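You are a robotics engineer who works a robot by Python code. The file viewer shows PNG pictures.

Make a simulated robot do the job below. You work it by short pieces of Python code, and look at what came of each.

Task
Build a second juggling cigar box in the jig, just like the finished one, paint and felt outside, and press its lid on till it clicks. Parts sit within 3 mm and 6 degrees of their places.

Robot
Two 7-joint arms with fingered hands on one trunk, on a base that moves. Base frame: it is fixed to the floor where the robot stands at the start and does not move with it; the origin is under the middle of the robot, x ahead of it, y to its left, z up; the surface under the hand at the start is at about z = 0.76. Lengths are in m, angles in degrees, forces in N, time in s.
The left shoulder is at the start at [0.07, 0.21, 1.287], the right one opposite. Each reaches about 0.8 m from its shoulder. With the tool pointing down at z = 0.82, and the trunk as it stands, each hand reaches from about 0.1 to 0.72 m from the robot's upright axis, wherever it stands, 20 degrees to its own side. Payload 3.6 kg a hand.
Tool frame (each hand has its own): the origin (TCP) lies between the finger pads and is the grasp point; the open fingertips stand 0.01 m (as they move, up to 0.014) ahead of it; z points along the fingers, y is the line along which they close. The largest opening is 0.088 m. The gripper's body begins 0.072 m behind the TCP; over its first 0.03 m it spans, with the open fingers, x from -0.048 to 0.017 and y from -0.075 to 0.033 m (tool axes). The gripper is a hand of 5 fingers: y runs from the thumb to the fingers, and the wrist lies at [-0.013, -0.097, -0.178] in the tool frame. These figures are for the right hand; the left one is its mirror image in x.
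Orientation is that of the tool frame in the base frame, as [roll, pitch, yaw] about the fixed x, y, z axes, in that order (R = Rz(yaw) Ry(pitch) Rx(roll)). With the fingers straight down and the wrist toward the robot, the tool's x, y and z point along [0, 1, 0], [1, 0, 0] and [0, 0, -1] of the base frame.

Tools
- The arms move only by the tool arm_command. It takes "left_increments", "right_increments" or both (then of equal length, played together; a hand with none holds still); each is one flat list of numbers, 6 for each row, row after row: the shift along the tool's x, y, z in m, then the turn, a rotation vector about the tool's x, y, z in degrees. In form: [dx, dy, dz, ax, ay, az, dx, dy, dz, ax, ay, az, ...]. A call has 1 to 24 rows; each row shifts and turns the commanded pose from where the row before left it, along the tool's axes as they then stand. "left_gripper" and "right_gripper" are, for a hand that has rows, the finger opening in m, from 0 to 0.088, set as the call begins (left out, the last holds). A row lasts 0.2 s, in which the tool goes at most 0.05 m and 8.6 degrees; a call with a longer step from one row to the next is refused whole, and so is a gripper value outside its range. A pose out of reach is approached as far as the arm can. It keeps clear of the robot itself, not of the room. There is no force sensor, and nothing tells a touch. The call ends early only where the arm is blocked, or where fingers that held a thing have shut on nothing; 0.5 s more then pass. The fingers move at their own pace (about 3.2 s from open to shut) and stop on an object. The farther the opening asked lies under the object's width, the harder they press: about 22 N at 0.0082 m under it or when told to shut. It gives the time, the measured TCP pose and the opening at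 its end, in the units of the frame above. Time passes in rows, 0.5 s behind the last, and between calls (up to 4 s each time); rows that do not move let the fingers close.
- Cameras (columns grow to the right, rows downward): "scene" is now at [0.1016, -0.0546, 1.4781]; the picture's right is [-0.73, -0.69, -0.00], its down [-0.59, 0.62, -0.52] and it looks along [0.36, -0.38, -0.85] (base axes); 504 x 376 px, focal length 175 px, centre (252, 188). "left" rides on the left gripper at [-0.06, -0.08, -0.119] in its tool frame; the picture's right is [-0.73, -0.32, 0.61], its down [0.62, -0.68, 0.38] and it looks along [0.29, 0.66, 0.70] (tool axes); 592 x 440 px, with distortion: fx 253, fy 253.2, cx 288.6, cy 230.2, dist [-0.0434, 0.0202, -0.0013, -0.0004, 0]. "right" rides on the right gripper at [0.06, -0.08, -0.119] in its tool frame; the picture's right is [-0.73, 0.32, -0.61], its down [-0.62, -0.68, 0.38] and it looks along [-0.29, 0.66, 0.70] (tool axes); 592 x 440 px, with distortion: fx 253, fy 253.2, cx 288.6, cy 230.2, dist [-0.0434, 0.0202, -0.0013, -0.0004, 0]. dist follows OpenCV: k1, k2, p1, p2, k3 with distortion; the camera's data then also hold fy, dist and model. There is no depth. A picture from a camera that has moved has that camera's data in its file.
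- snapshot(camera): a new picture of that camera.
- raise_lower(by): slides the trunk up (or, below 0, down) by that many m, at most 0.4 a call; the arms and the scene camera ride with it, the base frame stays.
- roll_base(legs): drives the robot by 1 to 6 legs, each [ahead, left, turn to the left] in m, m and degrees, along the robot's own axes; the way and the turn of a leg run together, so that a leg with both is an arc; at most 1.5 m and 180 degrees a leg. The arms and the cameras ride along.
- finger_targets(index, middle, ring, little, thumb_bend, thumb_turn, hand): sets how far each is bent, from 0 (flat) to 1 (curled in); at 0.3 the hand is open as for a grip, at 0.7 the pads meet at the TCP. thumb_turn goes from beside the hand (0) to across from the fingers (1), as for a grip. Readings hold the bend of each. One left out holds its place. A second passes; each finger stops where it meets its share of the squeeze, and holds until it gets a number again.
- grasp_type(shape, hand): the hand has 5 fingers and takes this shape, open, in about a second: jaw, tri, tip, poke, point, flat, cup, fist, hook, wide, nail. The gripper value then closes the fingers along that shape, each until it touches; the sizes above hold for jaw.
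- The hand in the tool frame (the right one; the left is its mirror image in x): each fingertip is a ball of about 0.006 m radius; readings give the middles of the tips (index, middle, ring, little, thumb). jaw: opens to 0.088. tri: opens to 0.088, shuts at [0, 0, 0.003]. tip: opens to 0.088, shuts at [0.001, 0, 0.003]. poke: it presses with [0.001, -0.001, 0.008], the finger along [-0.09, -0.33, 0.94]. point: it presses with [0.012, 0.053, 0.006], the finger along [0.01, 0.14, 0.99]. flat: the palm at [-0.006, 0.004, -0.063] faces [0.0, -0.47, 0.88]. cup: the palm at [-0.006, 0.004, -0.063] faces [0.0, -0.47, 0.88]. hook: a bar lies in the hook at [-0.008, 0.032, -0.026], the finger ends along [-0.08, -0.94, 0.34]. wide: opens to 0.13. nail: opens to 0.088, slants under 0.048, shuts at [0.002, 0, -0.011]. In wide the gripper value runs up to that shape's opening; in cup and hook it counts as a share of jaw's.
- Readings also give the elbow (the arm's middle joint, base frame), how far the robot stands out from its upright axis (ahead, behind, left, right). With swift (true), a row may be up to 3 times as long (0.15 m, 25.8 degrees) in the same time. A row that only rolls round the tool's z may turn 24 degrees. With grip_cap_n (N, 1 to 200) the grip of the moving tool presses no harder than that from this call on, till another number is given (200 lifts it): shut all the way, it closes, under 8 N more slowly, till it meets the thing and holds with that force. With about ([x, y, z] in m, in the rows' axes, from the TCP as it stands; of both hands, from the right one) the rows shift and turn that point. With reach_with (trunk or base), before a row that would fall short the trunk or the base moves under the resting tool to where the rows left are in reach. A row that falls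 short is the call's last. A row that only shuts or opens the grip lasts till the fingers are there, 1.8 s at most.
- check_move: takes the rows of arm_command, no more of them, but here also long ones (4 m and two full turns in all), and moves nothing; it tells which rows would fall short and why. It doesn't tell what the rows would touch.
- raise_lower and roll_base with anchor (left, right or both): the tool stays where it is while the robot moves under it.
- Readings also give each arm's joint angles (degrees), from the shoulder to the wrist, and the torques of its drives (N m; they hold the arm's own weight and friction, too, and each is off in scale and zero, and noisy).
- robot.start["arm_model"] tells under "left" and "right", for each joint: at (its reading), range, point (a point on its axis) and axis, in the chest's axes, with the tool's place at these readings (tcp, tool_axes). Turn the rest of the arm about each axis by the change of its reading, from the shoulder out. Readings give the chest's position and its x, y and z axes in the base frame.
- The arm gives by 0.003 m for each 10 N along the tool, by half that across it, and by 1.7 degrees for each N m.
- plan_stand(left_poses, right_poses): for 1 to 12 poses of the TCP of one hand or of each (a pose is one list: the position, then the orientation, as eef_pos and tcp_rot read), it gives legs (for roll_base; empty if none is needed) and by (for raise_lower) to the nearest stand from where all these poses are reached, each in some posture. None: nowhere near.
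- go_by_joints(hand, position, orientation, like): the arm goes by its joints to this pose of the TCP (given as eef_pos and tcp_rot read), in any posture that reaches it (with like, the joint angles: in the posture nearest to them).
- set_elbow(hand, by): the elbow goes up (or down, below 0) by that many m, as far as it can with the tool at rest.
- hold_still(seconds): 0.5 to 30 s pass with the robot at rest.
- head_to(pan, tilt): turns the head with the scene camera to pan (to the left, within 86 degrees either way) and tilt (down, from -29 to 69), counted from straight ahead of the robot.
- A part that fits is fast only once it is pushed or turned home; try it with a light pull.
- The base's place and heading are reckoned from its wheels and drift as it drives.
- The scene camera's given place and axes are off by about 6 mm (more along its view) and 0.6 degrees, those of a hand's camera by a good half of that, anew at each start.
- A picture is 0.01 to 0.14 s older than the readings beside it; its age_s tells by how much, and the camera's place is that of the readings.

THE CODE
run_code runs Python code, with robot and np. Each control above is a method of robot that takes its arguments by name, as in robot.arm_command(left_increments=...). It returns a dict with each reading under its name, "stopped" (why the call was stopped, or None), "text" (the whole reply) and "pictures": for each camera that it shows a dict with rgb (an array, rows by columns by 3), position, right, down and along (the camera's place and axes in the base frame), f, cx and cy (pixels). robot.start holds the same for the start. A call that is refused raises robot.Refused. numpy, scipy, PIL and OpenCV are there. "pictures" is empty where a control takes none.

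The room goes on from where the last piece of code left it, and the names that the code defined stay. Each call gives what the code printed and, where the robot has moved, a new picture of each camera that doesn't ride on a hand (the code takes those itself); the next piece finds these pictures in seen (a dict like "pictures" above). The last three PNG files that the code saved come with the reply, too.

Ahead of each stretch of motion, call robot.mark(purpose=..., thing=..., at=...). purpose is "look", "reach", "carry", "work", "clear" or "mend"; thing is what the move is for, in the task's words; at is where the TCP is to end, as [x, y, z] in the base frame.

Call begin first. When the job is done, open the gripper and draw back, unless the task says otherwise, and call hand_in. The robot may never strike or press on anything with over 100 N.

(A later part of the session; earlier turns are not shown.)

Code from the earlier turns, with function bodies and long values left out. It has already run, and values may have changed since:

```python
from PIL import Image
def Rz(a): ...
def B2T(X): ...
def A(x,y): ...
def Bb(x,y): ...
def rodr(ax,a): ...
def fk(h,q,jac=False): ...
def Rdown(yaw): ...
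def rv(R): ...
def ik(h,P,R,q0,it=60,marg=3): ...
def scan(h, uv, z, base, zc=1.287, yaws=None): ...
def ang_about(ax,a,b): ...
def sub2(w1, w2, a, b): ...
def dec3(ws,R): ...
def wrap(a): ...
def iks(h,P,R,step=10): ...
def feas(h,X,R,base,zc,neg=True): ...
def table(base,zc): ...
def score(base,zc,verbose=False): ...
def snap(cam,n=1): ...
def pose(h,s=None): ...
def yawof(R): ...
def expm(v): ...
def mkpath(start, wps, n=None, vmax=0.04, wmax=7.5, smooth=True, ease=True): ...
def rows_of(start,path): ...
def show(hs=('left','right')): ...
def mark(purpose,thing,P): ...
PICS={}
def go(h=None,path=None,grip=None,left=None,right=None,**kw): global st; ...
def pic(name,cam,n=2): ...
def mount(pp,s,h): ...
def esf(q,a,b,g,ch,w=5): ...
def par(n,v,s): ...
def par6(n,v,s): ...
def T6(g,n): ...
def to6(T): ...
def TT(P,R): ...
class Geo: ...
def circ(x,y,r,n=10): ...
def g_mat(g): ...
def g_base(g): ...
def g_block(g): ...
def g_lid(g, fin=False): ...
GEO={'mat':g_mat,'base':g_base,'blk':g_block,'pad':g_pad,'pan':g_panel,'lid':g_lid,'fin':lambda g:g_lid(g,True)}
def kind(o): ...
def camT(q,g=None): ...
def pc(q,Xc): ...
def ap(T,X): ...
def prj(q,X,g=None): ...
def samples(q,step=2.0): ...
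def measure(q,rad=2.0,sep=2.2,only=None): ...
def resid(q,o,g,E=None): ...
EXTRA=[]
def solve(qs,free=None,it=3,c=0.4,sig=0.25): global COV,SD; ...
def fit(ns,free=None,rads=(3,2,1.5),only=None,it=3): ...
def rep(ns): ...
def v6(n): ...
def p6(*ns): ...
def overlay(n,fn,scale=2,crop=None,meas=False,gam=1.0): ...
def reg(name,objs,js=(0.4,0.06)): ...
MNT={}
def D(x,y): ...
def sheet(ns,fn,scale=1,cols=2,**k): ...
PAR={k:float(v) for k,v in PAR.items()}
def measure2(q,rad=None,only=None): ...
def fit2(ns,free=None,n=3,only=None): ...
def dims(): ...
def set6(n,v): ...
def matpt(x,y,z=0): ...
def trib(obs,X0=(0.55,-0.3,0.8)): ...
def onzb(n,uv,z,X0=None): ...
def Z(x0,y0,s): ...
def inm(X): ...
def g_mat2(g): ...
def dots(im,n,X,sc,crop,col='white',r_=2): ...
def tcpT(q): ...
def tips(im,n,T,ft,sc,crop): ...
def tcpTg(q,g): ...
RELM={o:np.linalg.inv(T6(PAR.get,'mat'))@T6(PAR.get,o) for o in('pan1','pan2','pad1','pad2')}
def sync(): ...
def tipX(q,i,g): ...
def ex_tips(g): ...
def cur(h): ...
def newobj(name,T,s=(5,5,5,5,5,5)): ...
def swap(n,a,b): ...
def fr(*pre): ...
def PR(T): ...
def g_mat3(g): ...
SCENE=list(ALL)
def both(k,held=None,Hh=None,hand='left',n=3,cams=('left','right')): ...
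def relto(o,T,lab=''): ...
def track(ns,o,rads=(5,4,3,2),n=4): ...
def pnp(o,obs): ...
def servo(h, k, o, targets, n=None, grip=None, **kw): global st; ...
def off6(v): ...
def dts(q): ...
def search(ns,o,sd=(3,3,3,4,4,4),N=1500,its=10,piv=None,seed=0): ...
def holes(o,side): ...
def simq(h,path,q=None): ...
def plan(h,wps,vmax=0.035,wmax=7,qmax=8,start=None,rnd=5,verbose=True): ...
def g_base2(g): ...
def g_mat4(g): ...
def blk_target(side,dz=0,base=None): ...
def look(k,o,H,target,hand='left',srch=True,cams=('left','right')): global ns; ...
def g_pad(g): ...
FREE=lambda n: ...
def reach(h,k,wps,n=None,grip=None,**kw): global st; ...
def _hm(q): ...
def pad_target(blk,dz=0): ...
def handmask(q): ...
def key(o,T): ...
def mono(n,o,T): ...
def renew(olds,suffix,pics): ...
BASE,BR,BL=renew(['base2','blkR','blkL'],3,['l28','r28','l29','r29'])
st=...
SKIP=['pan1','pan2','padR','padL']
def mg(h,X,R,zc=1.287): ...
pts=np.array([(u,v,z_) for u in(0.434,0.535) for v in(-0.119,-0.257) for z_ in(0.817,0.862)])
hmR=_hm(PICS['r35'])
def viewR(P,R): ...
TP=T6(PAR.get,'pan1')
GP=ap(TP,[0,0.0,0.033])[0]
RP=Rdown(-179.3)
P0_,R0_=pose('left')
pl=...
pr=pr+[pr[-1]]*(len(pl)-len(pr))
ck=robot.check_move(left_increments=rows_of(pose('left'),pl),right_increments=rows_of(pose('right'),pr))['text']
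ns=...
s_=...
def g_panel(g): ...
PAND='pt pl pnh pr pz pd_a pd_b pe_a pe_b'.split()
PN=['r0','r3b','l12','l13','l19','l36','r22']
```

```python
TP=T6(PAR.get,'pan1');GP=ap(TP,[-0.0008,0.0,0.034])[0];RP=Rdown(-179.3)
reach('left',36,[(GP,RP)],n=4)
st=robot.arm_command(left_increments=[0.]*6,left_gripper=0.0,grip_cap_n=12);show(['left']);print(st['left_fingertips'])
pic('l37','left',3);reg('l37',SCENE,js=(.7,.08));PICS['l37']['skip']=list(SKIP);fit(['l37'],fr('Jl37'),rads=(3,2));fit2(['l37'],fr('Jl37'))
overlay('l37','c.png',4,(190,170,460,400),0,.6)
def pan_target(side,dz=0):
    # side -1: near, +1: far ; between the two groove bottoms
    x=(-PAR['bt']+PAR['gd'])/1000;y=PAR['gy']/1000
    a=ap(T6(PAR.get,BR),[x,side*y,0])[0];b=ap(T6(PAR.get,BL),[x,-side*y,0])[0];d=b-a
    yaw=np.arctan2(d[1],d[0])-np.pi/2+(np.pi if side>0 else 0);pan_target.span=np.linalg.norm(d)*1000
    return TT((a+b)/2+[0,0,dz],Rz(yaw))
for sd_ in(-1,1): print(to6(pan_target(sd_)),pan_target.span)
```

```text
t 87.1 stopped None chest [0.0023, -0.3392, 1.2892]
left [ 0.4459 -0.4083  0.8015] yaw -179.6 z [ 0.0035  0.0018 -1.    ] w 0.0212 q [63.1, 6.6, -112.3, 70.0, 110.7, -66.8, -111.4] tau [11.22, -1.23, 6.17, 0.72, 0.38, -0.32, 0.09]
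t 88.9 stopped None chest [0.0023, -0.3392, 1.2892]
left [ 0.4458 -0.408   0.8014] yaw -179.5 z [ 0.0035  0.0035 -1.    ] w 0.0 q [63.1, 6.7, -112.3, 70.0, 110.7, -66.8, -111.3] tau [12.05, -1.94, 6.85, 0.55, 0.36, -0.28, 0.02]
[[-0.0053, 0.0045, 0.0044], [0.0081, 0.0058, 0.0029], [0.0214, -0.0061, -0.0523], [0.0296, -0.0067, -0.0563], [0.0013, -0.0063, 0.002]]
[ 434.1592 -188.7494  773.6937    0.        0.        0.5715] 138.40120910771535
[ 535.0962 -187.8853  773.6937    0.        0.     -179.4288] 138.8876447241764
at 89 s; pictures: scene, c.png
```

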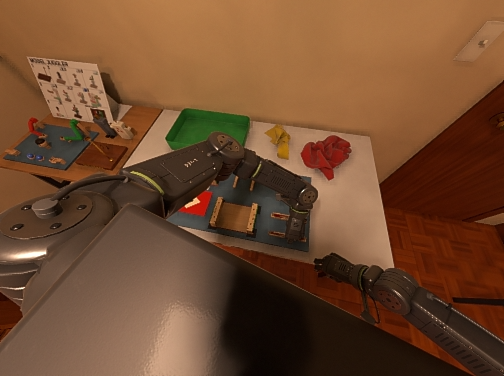

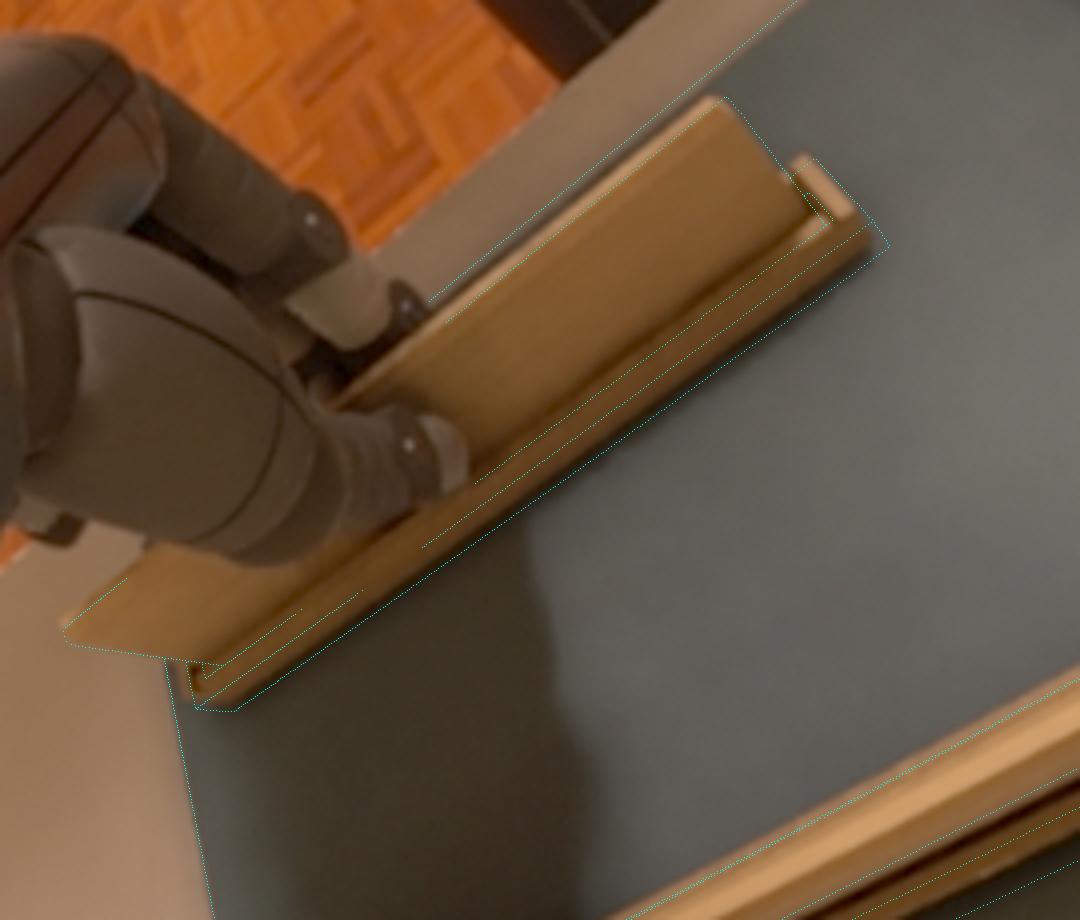

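```python
SCENE.remove('pan1')
H=np.linalg.inv(tcpT(PICS['l37']))@TP
PT=pan_target(-1,0.0429)
Pt,Rt=PR(PT@off6([0,0,14,0,0,0])@np.linalg.inv(H));print(Pt,yawof(Rt))
P0_,R0_=pose('left')
path=plan('left',[(P0_+[0,0,0.078],R0_),(P0_+[-0.002,0.04,0.088],R0_),(Pt+[0,-0.01,0.024],Rt),(Pt,Rt)],qmax=7,vmax=0.03,rnd=4)
print(np.round(simq('left',path)[::3]))
mark('carry','first side panel',PR(pan_target(-1)@np.linalg.inv(H))[0])
go('left',path);show(['left']);print(st['left_fingertips'])
def ends(o,T):
    X=ap(np.linalg.inv(T)@T6(PAR.get,o),np.array([[0,69,0],[0,-69,0]])/1000)*1000-[[0,69,0],[0,-69,0]];print('ends +y,-y',np.round(X,2).tolist())
look(38,'pan38',H,PT,'left');ends('pan38',PT)
overlay('l38','a.png',4,(170,100,500,420),1,.7);overlay('r38','b.png',8,(280,15,390,160),1,.7)
```

```text
[ 0.434  -0.1879  0.8642] -179.43681890169873
rows 12 q end [  74.   48. -120.  110.  104.  -66. -114.] min|q6| 66
[[  63.    7. -112.   70.  111.  -67. -111.]
 [  71.   11. -110.   83.  113.  -69. -104.]
 [  75.   26. -113.   99.  110.  -67. -102.]
 [  76.   40. -116.  109.  107.  -67. -107.]
 [  74.   48. -120.  110.  104.  -66. -114.]]
t 91.9 stopped None chest [0.0013, -0.3366, 1.288]
left [ 0.4333 -0.1875  0.8627] yaw -179.4 z [-0.0122 -0.0001 -0.9999] w 0.0 q [74.7, 48.1, -120.4, 110.0, 103.9, -65.4, -114.3] tau [9.34, 1.85, 5.68, 1.37, 0.31, -0.41, 0.06]
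[[-0.0053, 0.0045, 0.0044], [0.0081, 0.0058, 0.0029], [0.022, -0.0041, -0.055], [0.0308, -0.0051, -0.0587], [0.0013, -0.0063, 0.002]]
search [-0.4 -0.2  0.5 -2.4 -5.7 -2.6] cost 0.54
l38 mat:56/0.54 base2_3:181/0.12 lid:93/0.21 blkR_3:212/0.13 blkL_3:277/0.09 pan38:136/0.17
r38 mat:143/0.15 base2_3:58/0.40 lid:45/0.39 fin:116/0.44 blkR_3:87/0.12 blkL_3:107/0.20 pan38:71/0.23
slip pan38 rel [ 1.67 -2.15  1.27 -2.71 -4.99 -2.51] +- [0.1  0.12 0.13 0.2  0.19 0.1 ]
 pan38 rel [ 2.5  -1.25 14.12 -2.93 -4.71 -2.34] +- [0.1  0.12 0.13 0.2  0.19 0.1 ]
ends +y,-y [[5.46, -1.4, 10.6], [-0.47, -1.09, 17.64]]
at 92 s; pictures: scene, a.png, b.png
```

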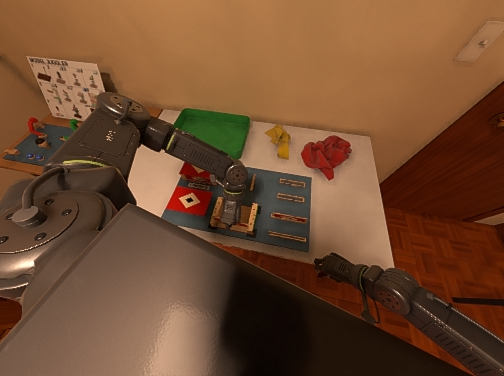

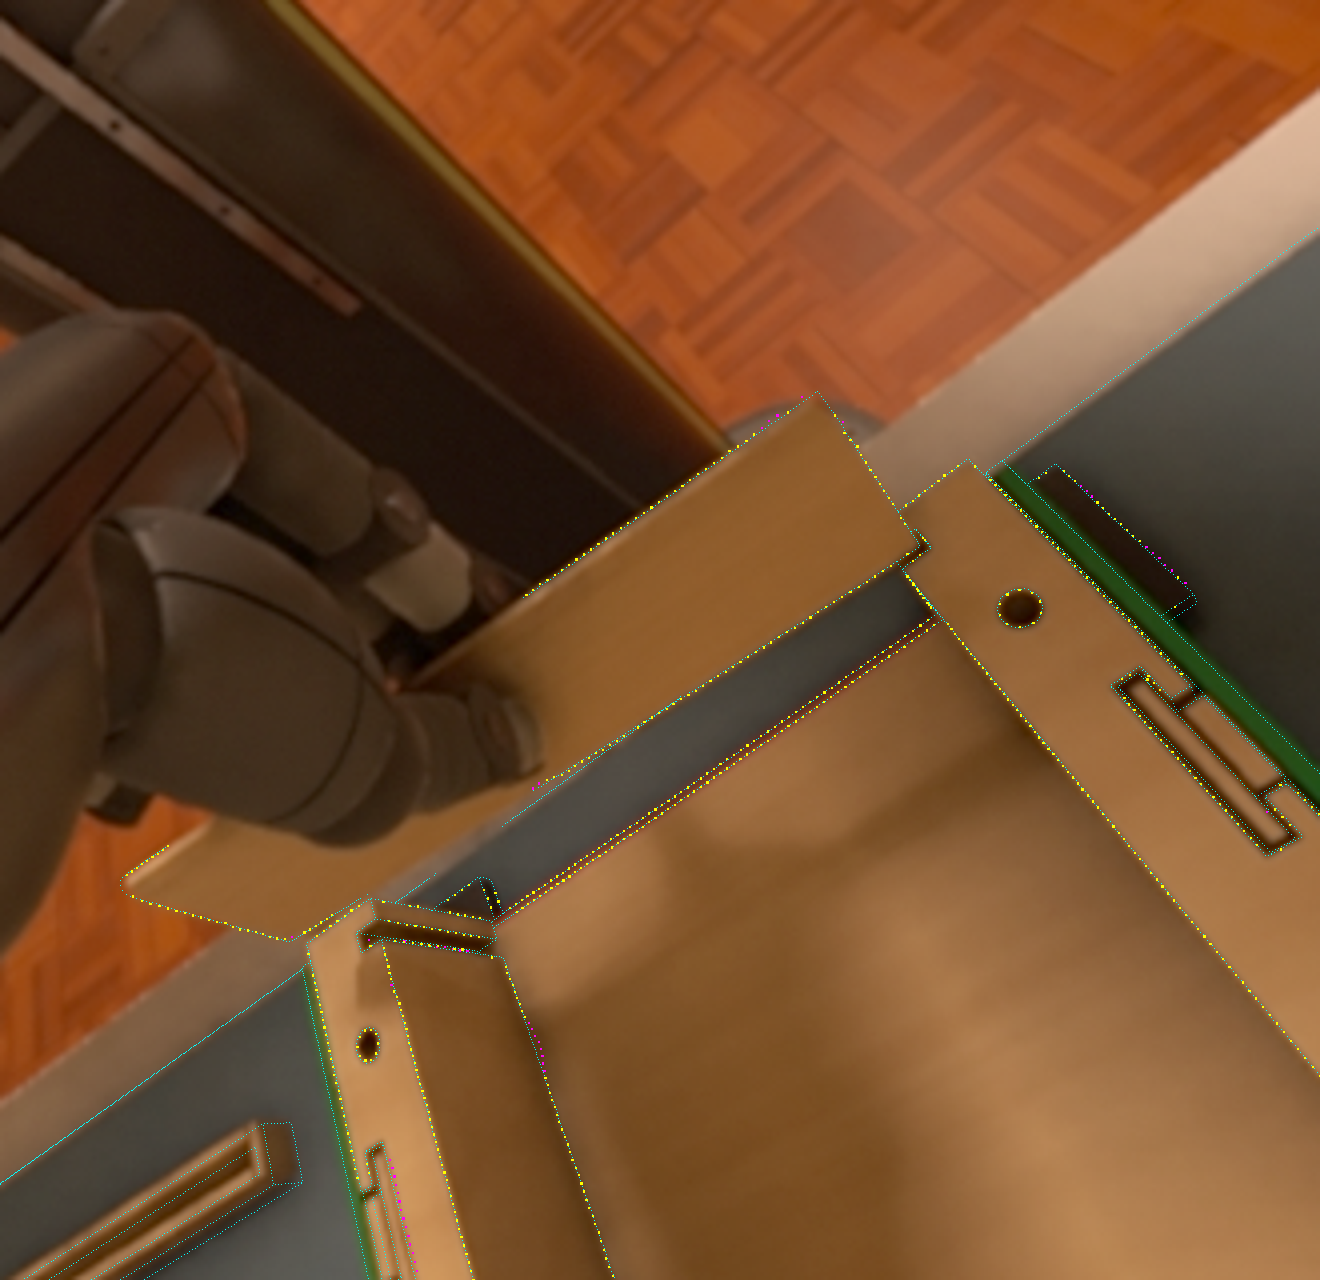

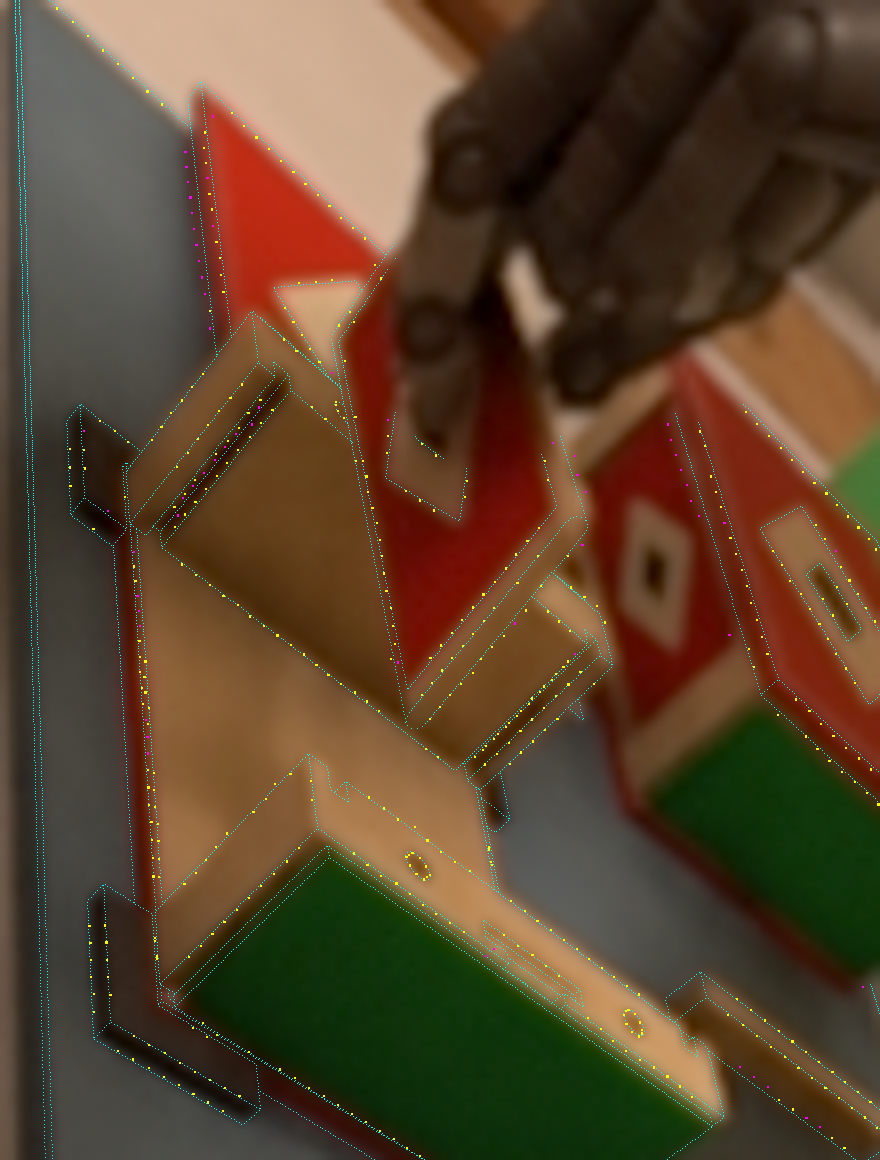

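```python
BASE,BR,BL=renew([BASE,BR,BL],4,['l35','r35','l36','r36','l37','l38','r38'])
LN=['l35','r35','l36','r36','l38','r38']
fit2(LN+['r3b','r0'],lambda n:n in PAND or n.split('.')[0] in[BASE,BR,BL,'pan38','pan1','pan2']+['J'+x for x in LN],4);rep(LN);print({k:round(float(PAR[k]),2) for k in PAND})
relto(BR,blk_target(-1));relto(BL,blk_target(1));PT=pan_target(-1,0.0429);print(pan_target.span);relto('pan38',PT)
H=servo('left',38,'pan38',[PT@off6([0,-1.2,4.5,-2,0,0])],n=4)
look(39,'pan39',H,PT,'left');ends('pan39',PT);print(st['left_fingertips'])
overlay('l39','a.png',4,(170,170,460,400),1,.7)
```

```text
l35 mat:270/0.20 base2_4:145/0.26 lid:171/0.22 fin:38/0.68 blkR_4:172/0.13 blkL_4:138/0.18 padL:168/0.64
r35 mat:149/0.24 base2_4:130/0.27 lid:107/0.30 fin:118/0.18 blkR_4:65/0.14 blkL_4:175/0.18 padL:13/0.23
l36 mat:82/0.34 base2_4:70/0.18 pan1:62/0.07 pan2:206/0.23 blkR_4:117/0.15
r36 mat:66/0.18 base2_4:49/0.29 lid:84/0.41 fin:133/0.37 blkR_4:82/0.09 blkL_4:149/0.24
l38 mat:48/0.33 base2_4:180/0.09 lid:93/0.23 blkR_4:213/0.13 blkL_4:278/0.12 pan38:135/0.17
r38 mat:145/0.15 base2_4:52/0.26 lid:46/0.38 fin:116/0.43 blkR_4:87/0.12 blkL_4:108/0.21 pan38:70/0.23
{'pt': 1.86, 'pl': 69.13, 'pnh': 42.54, 'pr': 63.34, 'pz': 3.03, 'pd_a': 38.07, 'pd_b': 13.46, 'pe_a': 16.52, 'pe_b': 5.09}
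 blkR_4 rel [ 0.43 -0.2   0.07  0.    0.   -0.23] +- [0.05 0.06 0.06 0.   0.   0.06]
 blkL_4 rel [-0.72  0.01  0.14  0.    0.    0.09] +- [0.05 0.05 0.06 0.   0.   0.03]
138.3663096314523
 pan38 rel [ 2.39 -1.2  13.87 -2.88 -4.38 -2.32] +- [0.12 0.14 0.19 0.2  0.25 0.11]
t 93.2 stopped None chest [0.0013, -0.3364, 1.288]
left [ 0.4337 -0.1883  0.8551] yaw -177.4 z [-0.0809  0.0139 -0.9966] w 0.0 q [72.5, 46.4, -119.3, 104.9, 108.7, -67.2, -117.0] tau [9.19, 0.91, 6.11, 0.62, 0.32, -0.41, 0.08]
search [ 1.6 -0.7  1.2  1.3  0.9 -3.9] cost 0.46
l39 mat:42/0.45 base2_4:135/0.11 lid:79/0.22 blkR_4:210/0.15 blkL_4:275/0.15 pan39:136/0.13
r39 mat:154/0.20 base2_4:51/0.28 lid:44/0.42 fin:109/0.39 blkR_4:85/0.12 blkL_4:101/0.19 pan39:84/0.13
slip pan39 rel [-0.14  0.04 -0.16  0.55  1.06 -3.41] +- [0.09 0.08 0.11 0.15 0.18 0.08]
 pan39 rel [ 0.75 -1.1   5.02 -1.42  0.58 -3.72] +- [0.09 0.08 0.11 0.15 0.18 0.08]
ends +y,-y [[5.22, -1.27, 3.31], [-3.72, -0.94, 6.73]]
[[-0.0055, 0.0041, 0.004], [0.0076, 0.0046, 0.0034], [0.022, -0.0041, -0.055], [0.0308, -0.0051, -0.0587], [0.0022, -0.0068, 0.0037]]
at 93 s; pictures: scene, a.png
```

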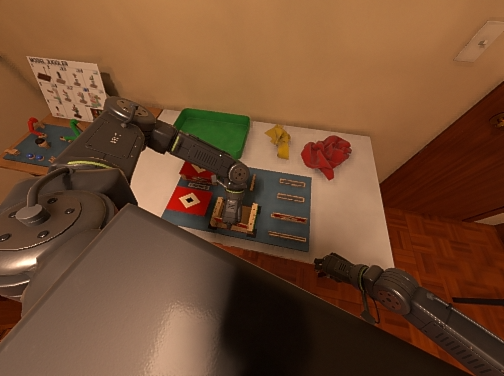

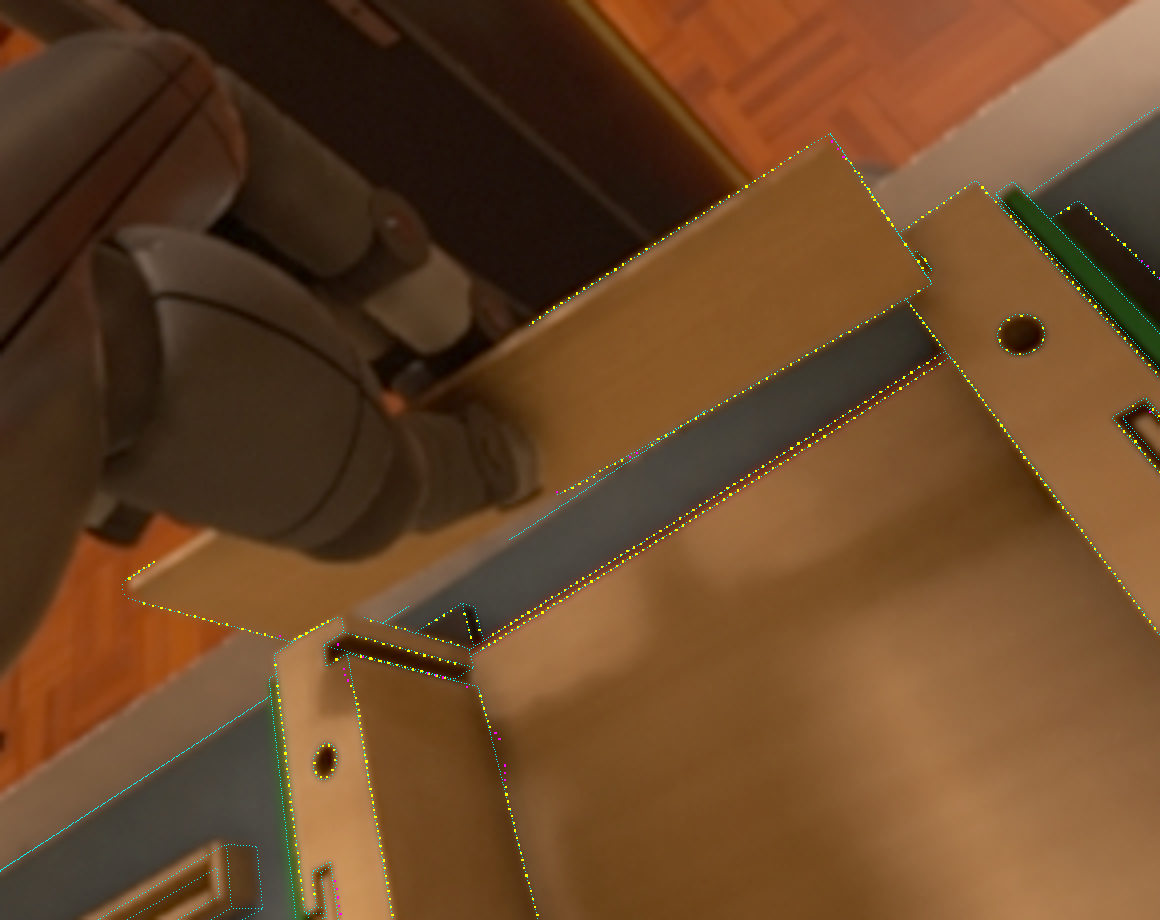

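```python
H=servo('left',39,'pan39',[PT@off6(v) for v in([0.5,-1.1,4.8,-1.6,0.4,-2.4],[0.2,-1.1,4.3,-1.9,0.2,-1],[0,-1.1,3.4,-2,0,0])])
look(40,'pan40',H,PT,'left');ends('pan40',PT);print(st['left_fingertips'])
```

```text
t 94.4 stopped None chest [0.0013, -0.3364, 1.288]
left [ 0.4328 -0.187   0.8518] yaw -173.5 z [-0.0736 -0.0014 -0.9973] w 0.0 q [71.6, 48.2, -118.8, 105.4, 108.8, -64.8, -115.6] tau [9.01, 2.11, 6.11, 0.79, 0.43, -0.41, 0.09]
search [ 1.   0.2  0.6  1.8 -0.8 -2.3] cost 0.46
l40 mat:43/0.41 base2_4:133/0.11 lid:64/0.33 blkR_4:198/0.14 blkL_4:268/0.22 pan40:120/0.14
r40 mat:151/0.17 base2_4:50/0.36 lid:44/0.56 fin:110/0.43 blkR_4:82/0.11 blkL_4:107/0.22 pan40:86/0.18
slip pan40 rel [ 0.36  0.8   0.29  1.87 -0.24 -2.32] +- [0.09 0.13 0.11 0.17 0.16 0.08]
 pan40 rel [-0.05  0.17  2.46 -0.14 -0.15 -2.18] +- [0.09 0.13 0.11 0.17 0.16 0.08]
ends +y,-y [[2.58, 0.12, 2.29], [-2.68, 0.22, 2.64]]
[[-0.0082, 0.0033, 0.0029], [0.0076, 0.0062, 0.0023], [0.022, -0.0041, -0.055], [0.0308, -0.0051, -0.0587], [0.0023, -0.0072, 0.0019]]
at 94 s; pictures: scene
```

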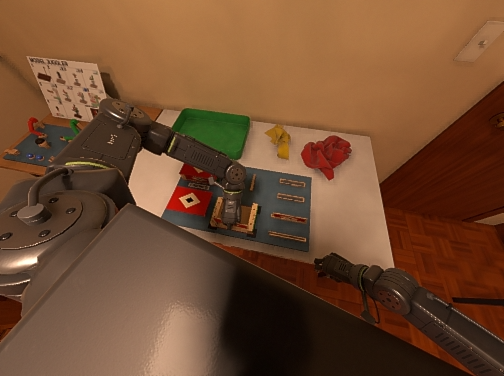

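```python
def raw(n,fn,sc,crop,gam=.6):
    im=Image.fromarray((255*(PICS[n]['f32']/255.)**gam).astype(np.uint8)).crop(crop);im=im.resize((im.width*sc,im.height*sc),Image.BICUBIC)
    if fn: im.save(fn)
    return im
def side(ims,fn):
    im=Image.new('RGB',(sum(i.width for i in ims),max(i.height for i in ims)));x=0
    for i in ims: im.paste(i,(x,0));x+=i.width
    im.save(fn)
side([raw('r40',None,10,(300,45,365,135)),overlay('r40',None,10,(300,45,365,135),0,.6)],'a.png')
side([raw('l40',None,10,(365,195,425,260)),overlay('l40',None,10,(365,195,425,260),0,.6)],'b.png')
side([raw('l40',None,8,(195,295,280,360)),overlay('l40',None,8,(195,295,280,360),0,.6)],'c.png')
```

```text
at 94 s; pictures: a.png, b.png, c.png
```

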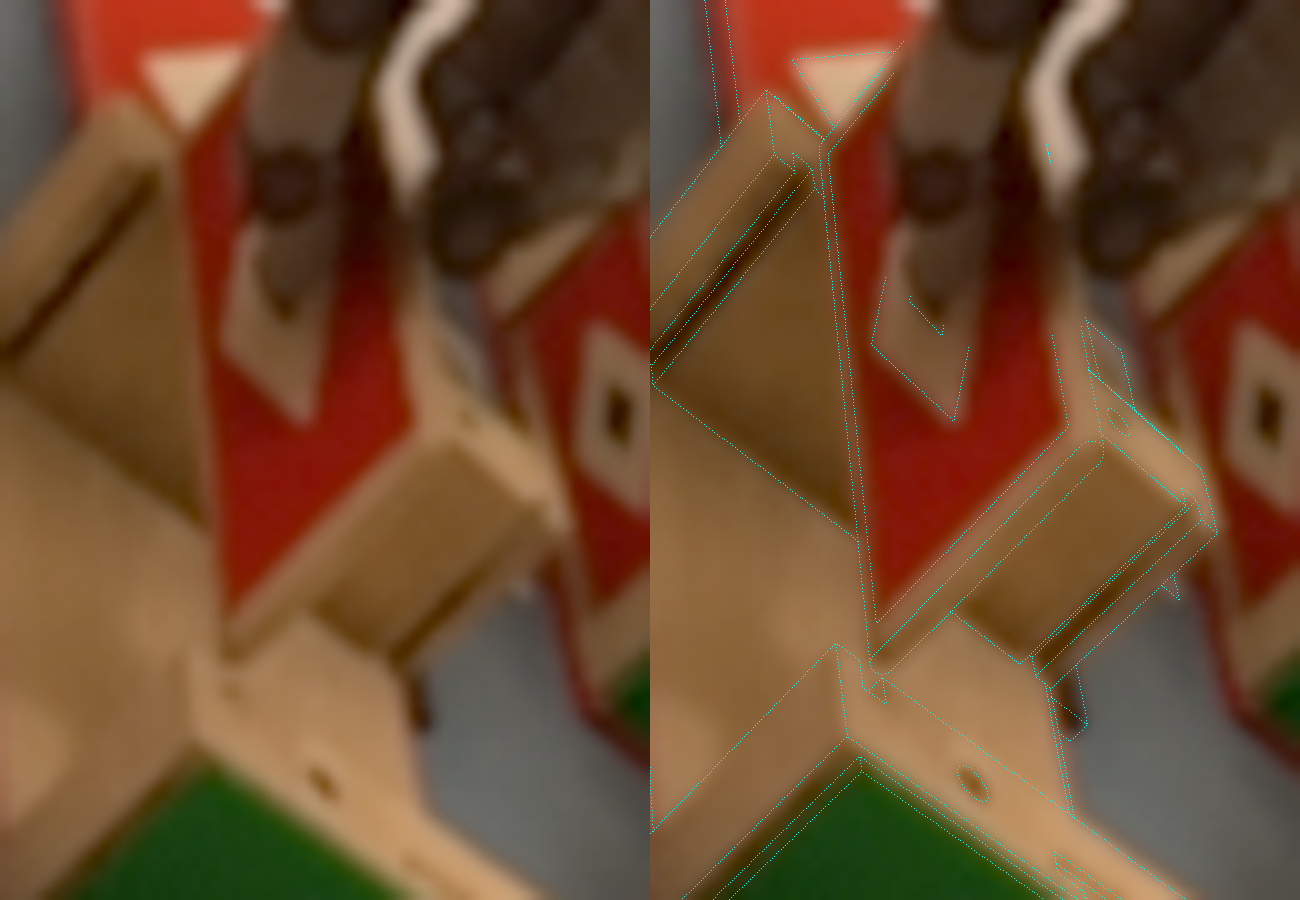

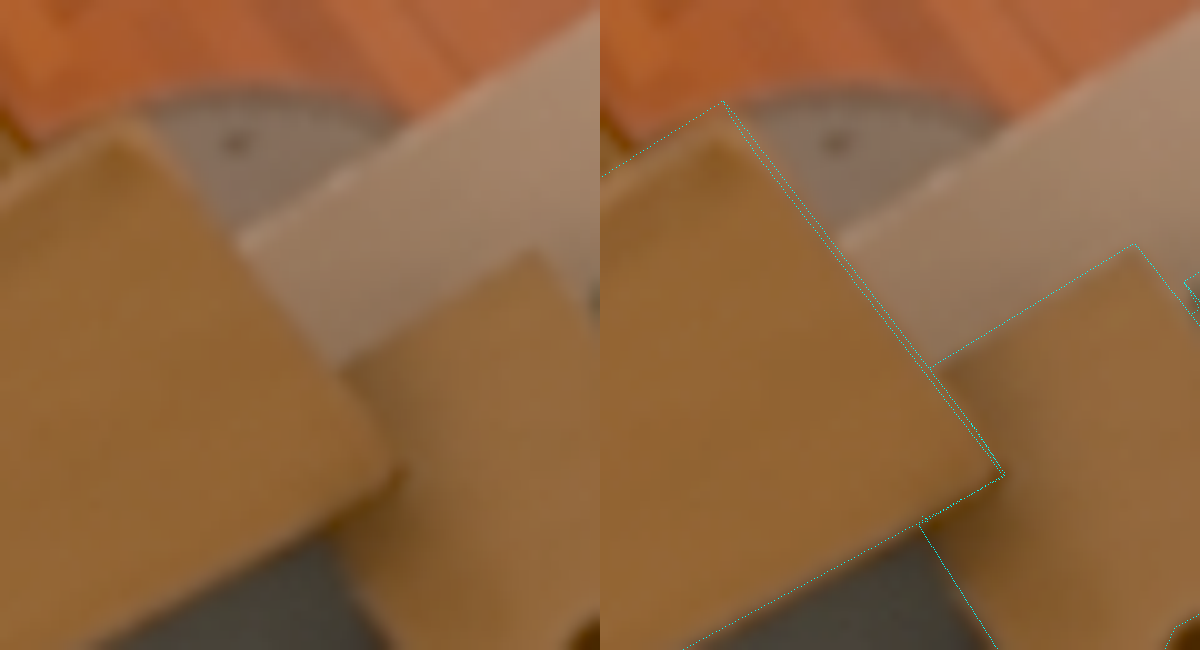

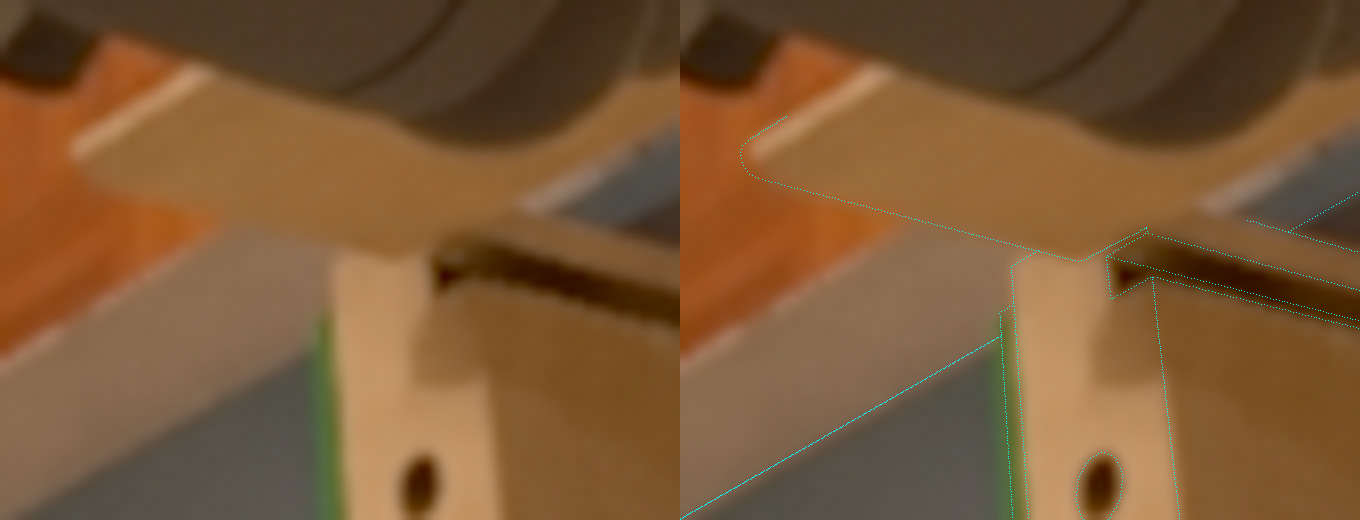

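```python
H=servo('left',40,'pan40',[PT@off6(v) for v in([0,-0.4,2.7,-0.4,0,-1.0],[0,-1.0,2.7,-1.1,0,0],[0,-1.0,1.9,-1.7,0,0],[0,-1.0,1.0,-2.0,0,0])])
look(41,'pan41',H,PT,'left');ends('pan41',PT);print(st['left_fingertips'])
overlay('l41','a.png',4,(170,170,460,400),0,.7)
```

```text
t 95.6 stopped None chest [0.0013, -0.3364, 1.2877]
left [ 0.4329 -0.1863  0.8508] yaw -171.6 z [-0.0789 -0.0382 -0.9962] w 0.0 q [71.7, 49.4, -119.4, 105.2, 110.7, -62.7, -117.5] tau [9.02, 2.06, 6.29, 1.08, 0.31, -0.34, 0.05]
search [ 0.3 -0.1  0.   1.9 -0.3  3.3] cost 0.52
l41 mat:44/0.48 base2_4:129/0.10 lid:49/0.47 blkR_4:191/0.16 blkL_4:282/0.23 pan41:133/0.24
r41 mat:150/0.17 base2_4:49/0.29 lid:36/0.55 fin:111/0.39 blkR_4:83/0.14 blkL_4:91/0.21 pan41:101/0.19
slip pan41 rel [-0.3   0.61  0.07  0.86  0.08  3.83] +- [0.09 0.11 0.1  0.14 0.18 0.08]
 pan41 rel [-0.43 -0.26  1.17 -1.07  0.38  3.76] +- [0.09 0.11 0.1  0.14 0.18 0.08]
ends +y,-y [[-4.96, -0.42, -0.11], [4.1, -0.1, 2.46]]
[[-0.0077, 0.004, 0.0031], [0.0076, 0.0062, 0.0023], [0.0215, -0.0039, -0.0552], [0.0308, -0.0051, -0.0587], [0.0018, -0.0073, 0.0016]]
at 96 s; pictures: scene, a.png
```

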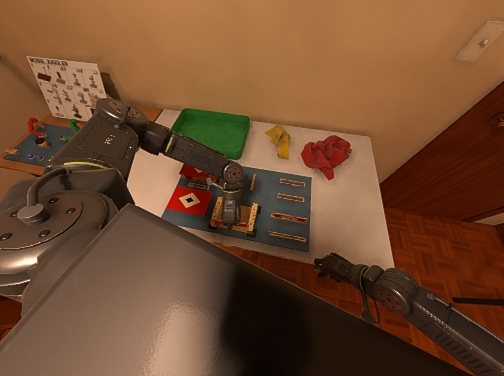

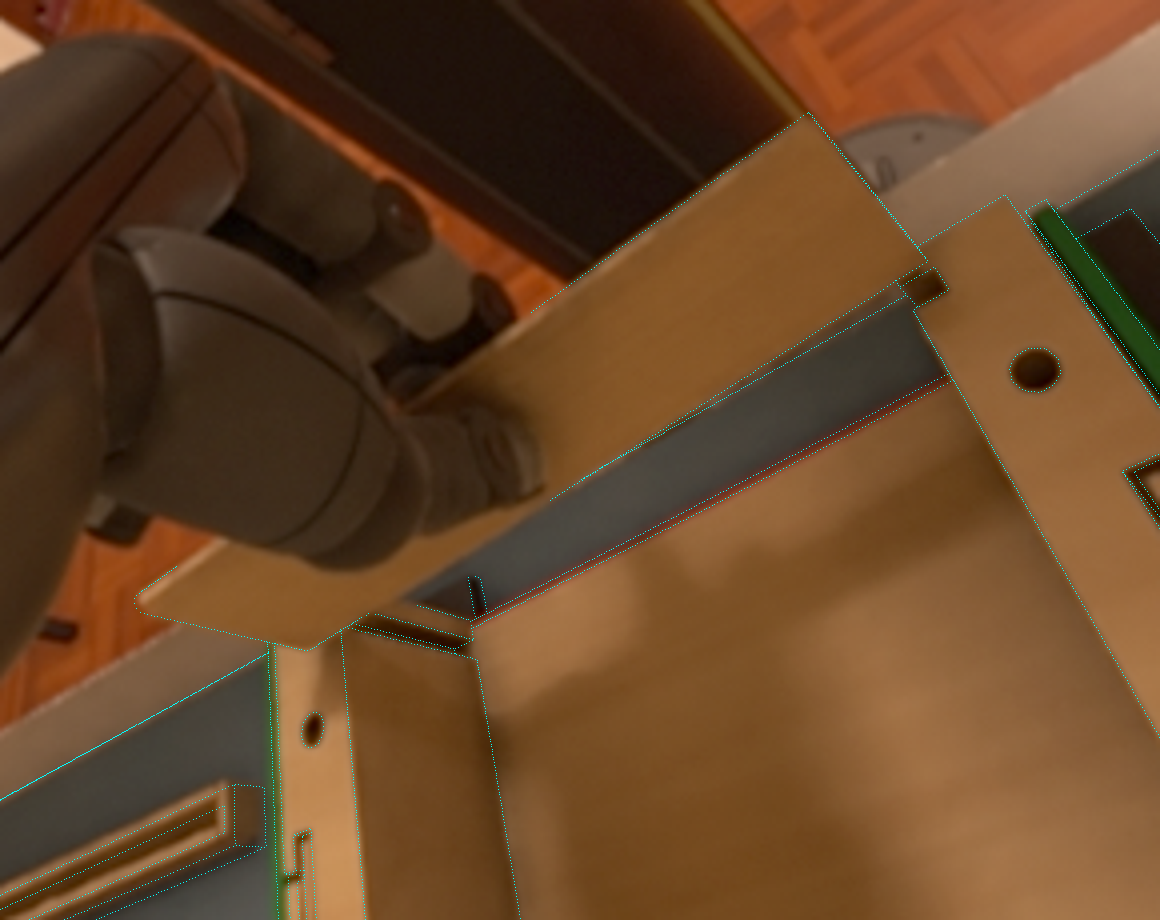

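```python
def E2(xl,zl,xr,zr,y=0,b=0):
    # pose from the two lower corners (+y end, -y end)
    return off6([(xl+xr)/2,y,(zl+zr)/2,np.degrees((zl-zr)/138),b,-np.degrees((xl-xr)/138)])
H=servo('left',41,'pan41',[PT@E2(*v) for v in((-2.6,-0.2,2.2,2.8,-0.9),(-0.6,-0.7,0.5,3.0,-1.3),(0.2,-1.9,-0.2,3.0,-1.3),(0.2,-3.0,-0.2,3.0,-1.3))])
look(42,'pan42',H,PT,'left');ends('pan42',PT);print(st['left_fingertips'])
overlay('l42','a.png',4,(170,170,460,400),0,.7)
```

```text
t 97.4 stopped None chest [0.0013, -0.3364, 1.2877]
left [ 0.4334 -0.1881  0.8501] yaw -175.4 z [-0.0705 -0.0565 -0.9959] w 0.0 q [71.5, 48.9, -119.2, 105.2, 109.6, -63.6, -120.3] tau [8.99, 1.3, 6.07, 0.72, 0.41, -0.34, 0.08]
search [ 0.8 -0.4 -0.2 -0.1 -0.1  0.4] cost 0.50
l42 mat:45/0.55 base2_4:132/0.08 lid:58/0.30 blkR_4:197/0.12 blkL_4:308/0.20 pan42:142/0.15
r42 mat:152/0.17 base2_4:50/0.28 lid:39/0.51 fin:111/0.39 blkR_4:85/0.11 blkL_4:95/0.19 pan42:82/0.21
slip pan42 rel [-0.1  -0.3  -0.   -0.63  0.2   0.69] +- [0.08 0.09 0.1  0.14 0.16 0.09]
 pan42 rel [ 0.71 -1.97  0.06 -3.19  0.03  0.79] +- [0.08 0.09 0.1  0.14 0.16 0.09]
ends +y,-y [[-0.24, -2.09, -3.77], [1.65, -1.86, 3.9]]
[[-0.0077, 0.004, 0.0031], [0.0076, 0.0062, 0.0023], [0.0219, -0.0044, -0.0555], [0.0308, -0.0051, -0.0587], [0.0018, -0.0073, 0.0016]]
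at 97 s; pictures: scene, a.png
```

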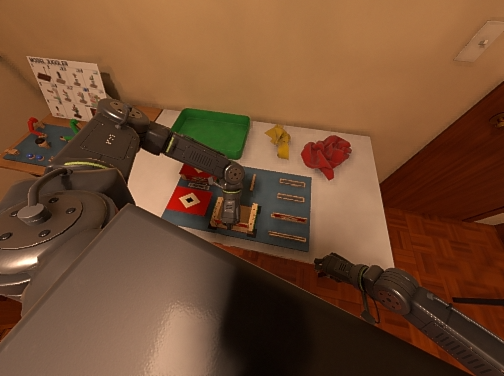

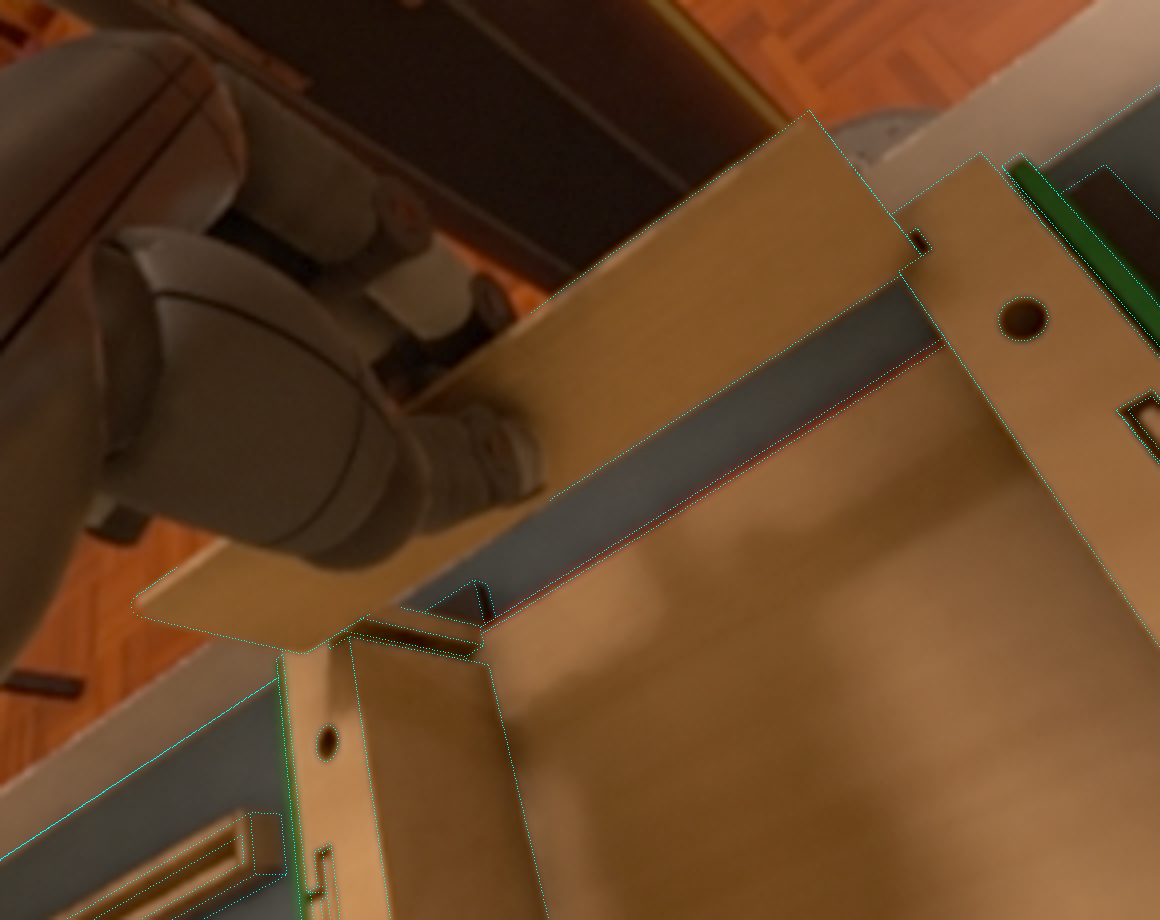

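```python
H=servo('left',42,'pan42',[PT@E2(*v) for v in((0,-3.8,0.7,3.2,-0.6),(0,-3.8,0,2.0,0.5),(0,-3.8,0,0.5,0.5),(0,-3.8,0,-1.2,0.5),(0,-4,0,-3,0.4))])
look(43,'pan43',H,PT,'left');ends('pan43',PT);print(st['left_fingertips'])
overlay('l43','a.png',4,(170,170,460,400),0,.7)
```

```text
t 98.8 stopped None chest [0.0014, -0.3365, 1.2877]
left [ 0.4329 -0.1866  0.8457] yaw -176.0 z [-0.0762 -0.0106 -0.997 ] w 0.0 q [71.5, 46.9, -119.7, 104.3, 108.8, -64.7, -118.1] tau [9.45, 1.06, 5.89, 0.86, 0.45, -0.57, 0.12]
search [ 0.1 -0.7  0.9 -0.1 -1.6 -0.4] cost 0.41
l43 mat:46/0.96 base2_4:137/0.16 lid:66/0.33 blkR_4:206/0.14 blkL_4:280/0.29 pan43:120/0.13
r43 mat:150/0.16 base2_4:55/0.38 lid:38/0.55 fin:110/0.40 blkR_4:82/0.14 blkL_4:101/0.22 pan43:85/0.23
slip pan43 rel [ 0.49 -0.43 -0.09 -0.8  -1.28 -0.02] +- [0.09 0.1  0.11 0.16 0.17 0.09]
 pan43 rel [-0.46 -0.61 -3.87 -1.42 -0.92 -0.1 ] +- [0.09 0.1  0.11 0.16 0.17 0.09]
ends +y,-y [[-0.33, -0.63, -5.59], [-0.59, -0.59, -2.16]]
[[-0.0077, 0.004, 0.0031], [0.0076, 0.0062, 0.0023], [0.0219, -0.0044, -0.0555], [0.0308, -0.0051, -0.0587], [0.0018, -0.0073, 0.0016]]
at 99 s; pictures: scene, a.png
```

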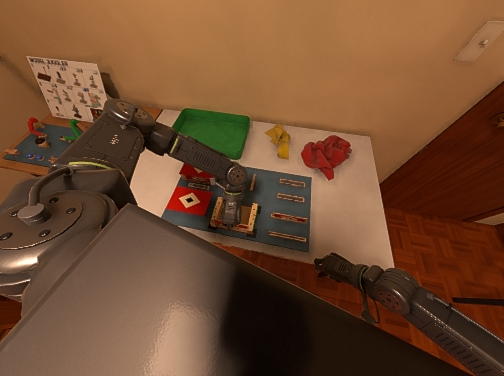

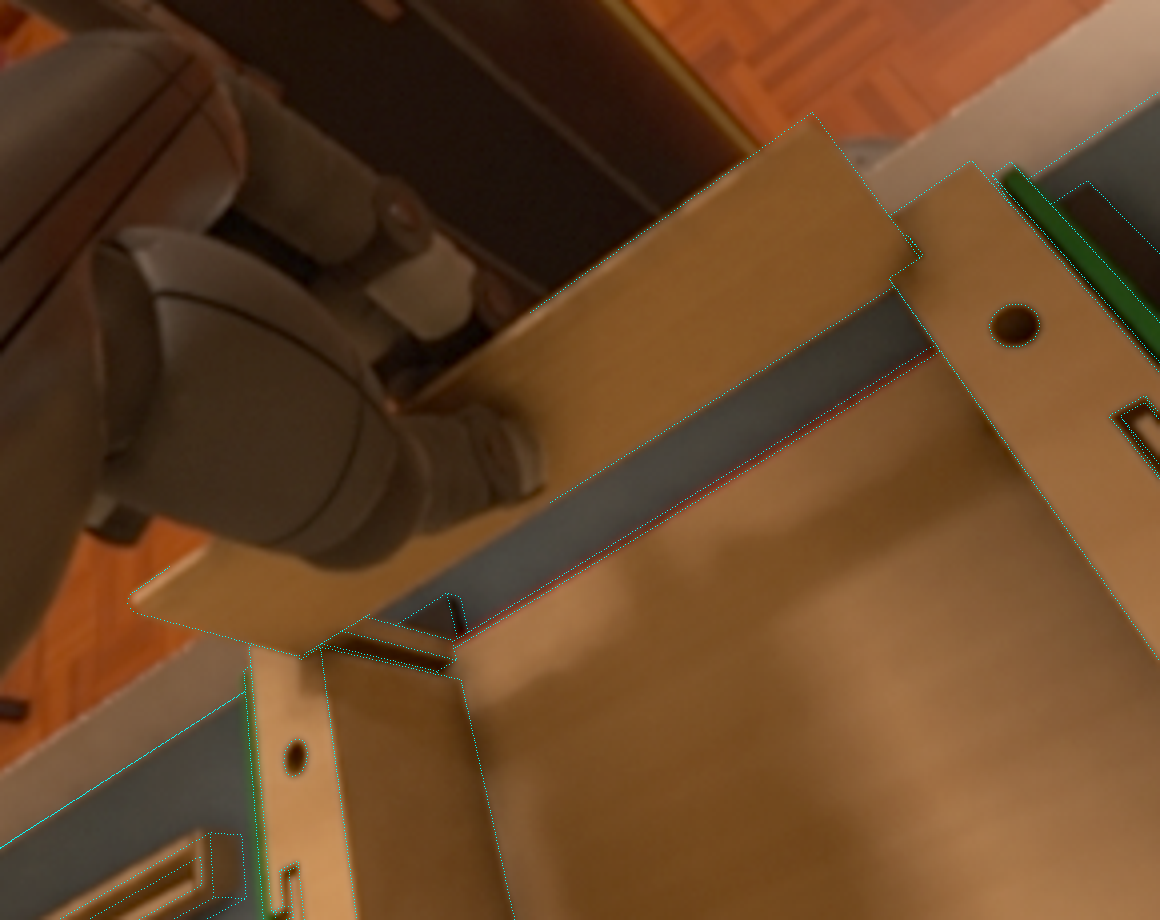

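```python
def refresh(k,o=None):
    global BASE,BR,BL
    BASE,BR,BL=renew([BASE,BR,BL],k,ns)
    fit2(ns,fr(BASE,BR,BL,*([o] if o else []),*['J'+n for n in ns]),3);relto(BR,blk_target(-1));relto(BL,blk_target(1));p6(BASE)
    set6('padL',to6(pad_target(BL)));set6('padR',to6(pad_target(BR)))
refresh(43,'pan43');PT=pan_target(-1,0.0429);print(pan_target.span);ends('pan43',PT)
H=servo('left',43,'pan43',[PT@E2(*v) for v in((0,-5.8,0.1,-3.8,0,-.5),(0,-6.8,0.1,-6.3,0),(0,-9,0,-9,0),(0,-13,0,-13,0))])
look(44,'pan44',H,PT,'left');ends('pan44',PT);print(st['left_fingertips'])
overlay('l44','a.png',4,(170,170,460,400),0,.7)
```

```text
blkR_43 rel [ 0.62 -0.17 -0.03  0.    0.   -0.22] +- [0.14 0.14 0.11 0.   0.   0.11]
 blkL_43 rel [-0.83  0.39 -0.    0.    0.    0.07] +- [0.09 0.09 0.12 0.   0.   0.05]
base2_43 [ 484.74 -187.97  767.72    0.      0.      0.51] +- [0.12 0.59 0.09 0.   0.   0.11]
138.4684087808892
ends +y,-y [[-0.24, -0.72, -5.54], [-0.69, -0.68, -2.12]]
t 100.2 stopped None chest [0.0013, -0.3364, 1.2877]
left [ 0.4335 -0.1878  0.837 ] yaw -175.9 z [-0.0953  0.0142 -0.9953] w 0.0 q [70.2, 44.9, -119.6, 101.1, 109.7, -65.8, -118.5] tau [9.64, 1.27, 6.26, 0.87, 0.38, -0.53, 0.02]
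search [-0.6 -0.5  0.2  1.2  1.2 -0.1] cost 0.40
l44 mat:36/0.33 base2_43:140/0.09 lid:70/0.17 blkR_43:202/0.18 blkL_43:286/0.26 pan44:109/0.17
r44 mat:146/0.14 base2_43:32/0.41 lid:35/0.57 fin:104/0.42 blkR_43:83/0.19 blkL_43:91/0.20 pan44:69/0.20
slip pan44 rel [-0.86  0.22 -0.11  0.35  1.49  0.31] +- [0.1  0.13 0.12 0.2  0.19 0.1 ]
 pan44 rel [ -0.3   -0.17 -13.17   0.52   1.5    0.12] +- [0.1  0.13 0.12 0.2  0.19 0.1 ]
ends +y,-y [[-0.44, -0.17, -12.54], [-0.17, -0.17, -13.8]]
[[-0.0077, 0.004, 0.0031], [0.0076, 0.0062, 0.0023], [0.0219, -0.0044, -0.0555], [0.0308, -0.0051, -0.0587], [0.0018, -0.0073, 0.0016]]
at 100 s; pictures: scene, a.png
```

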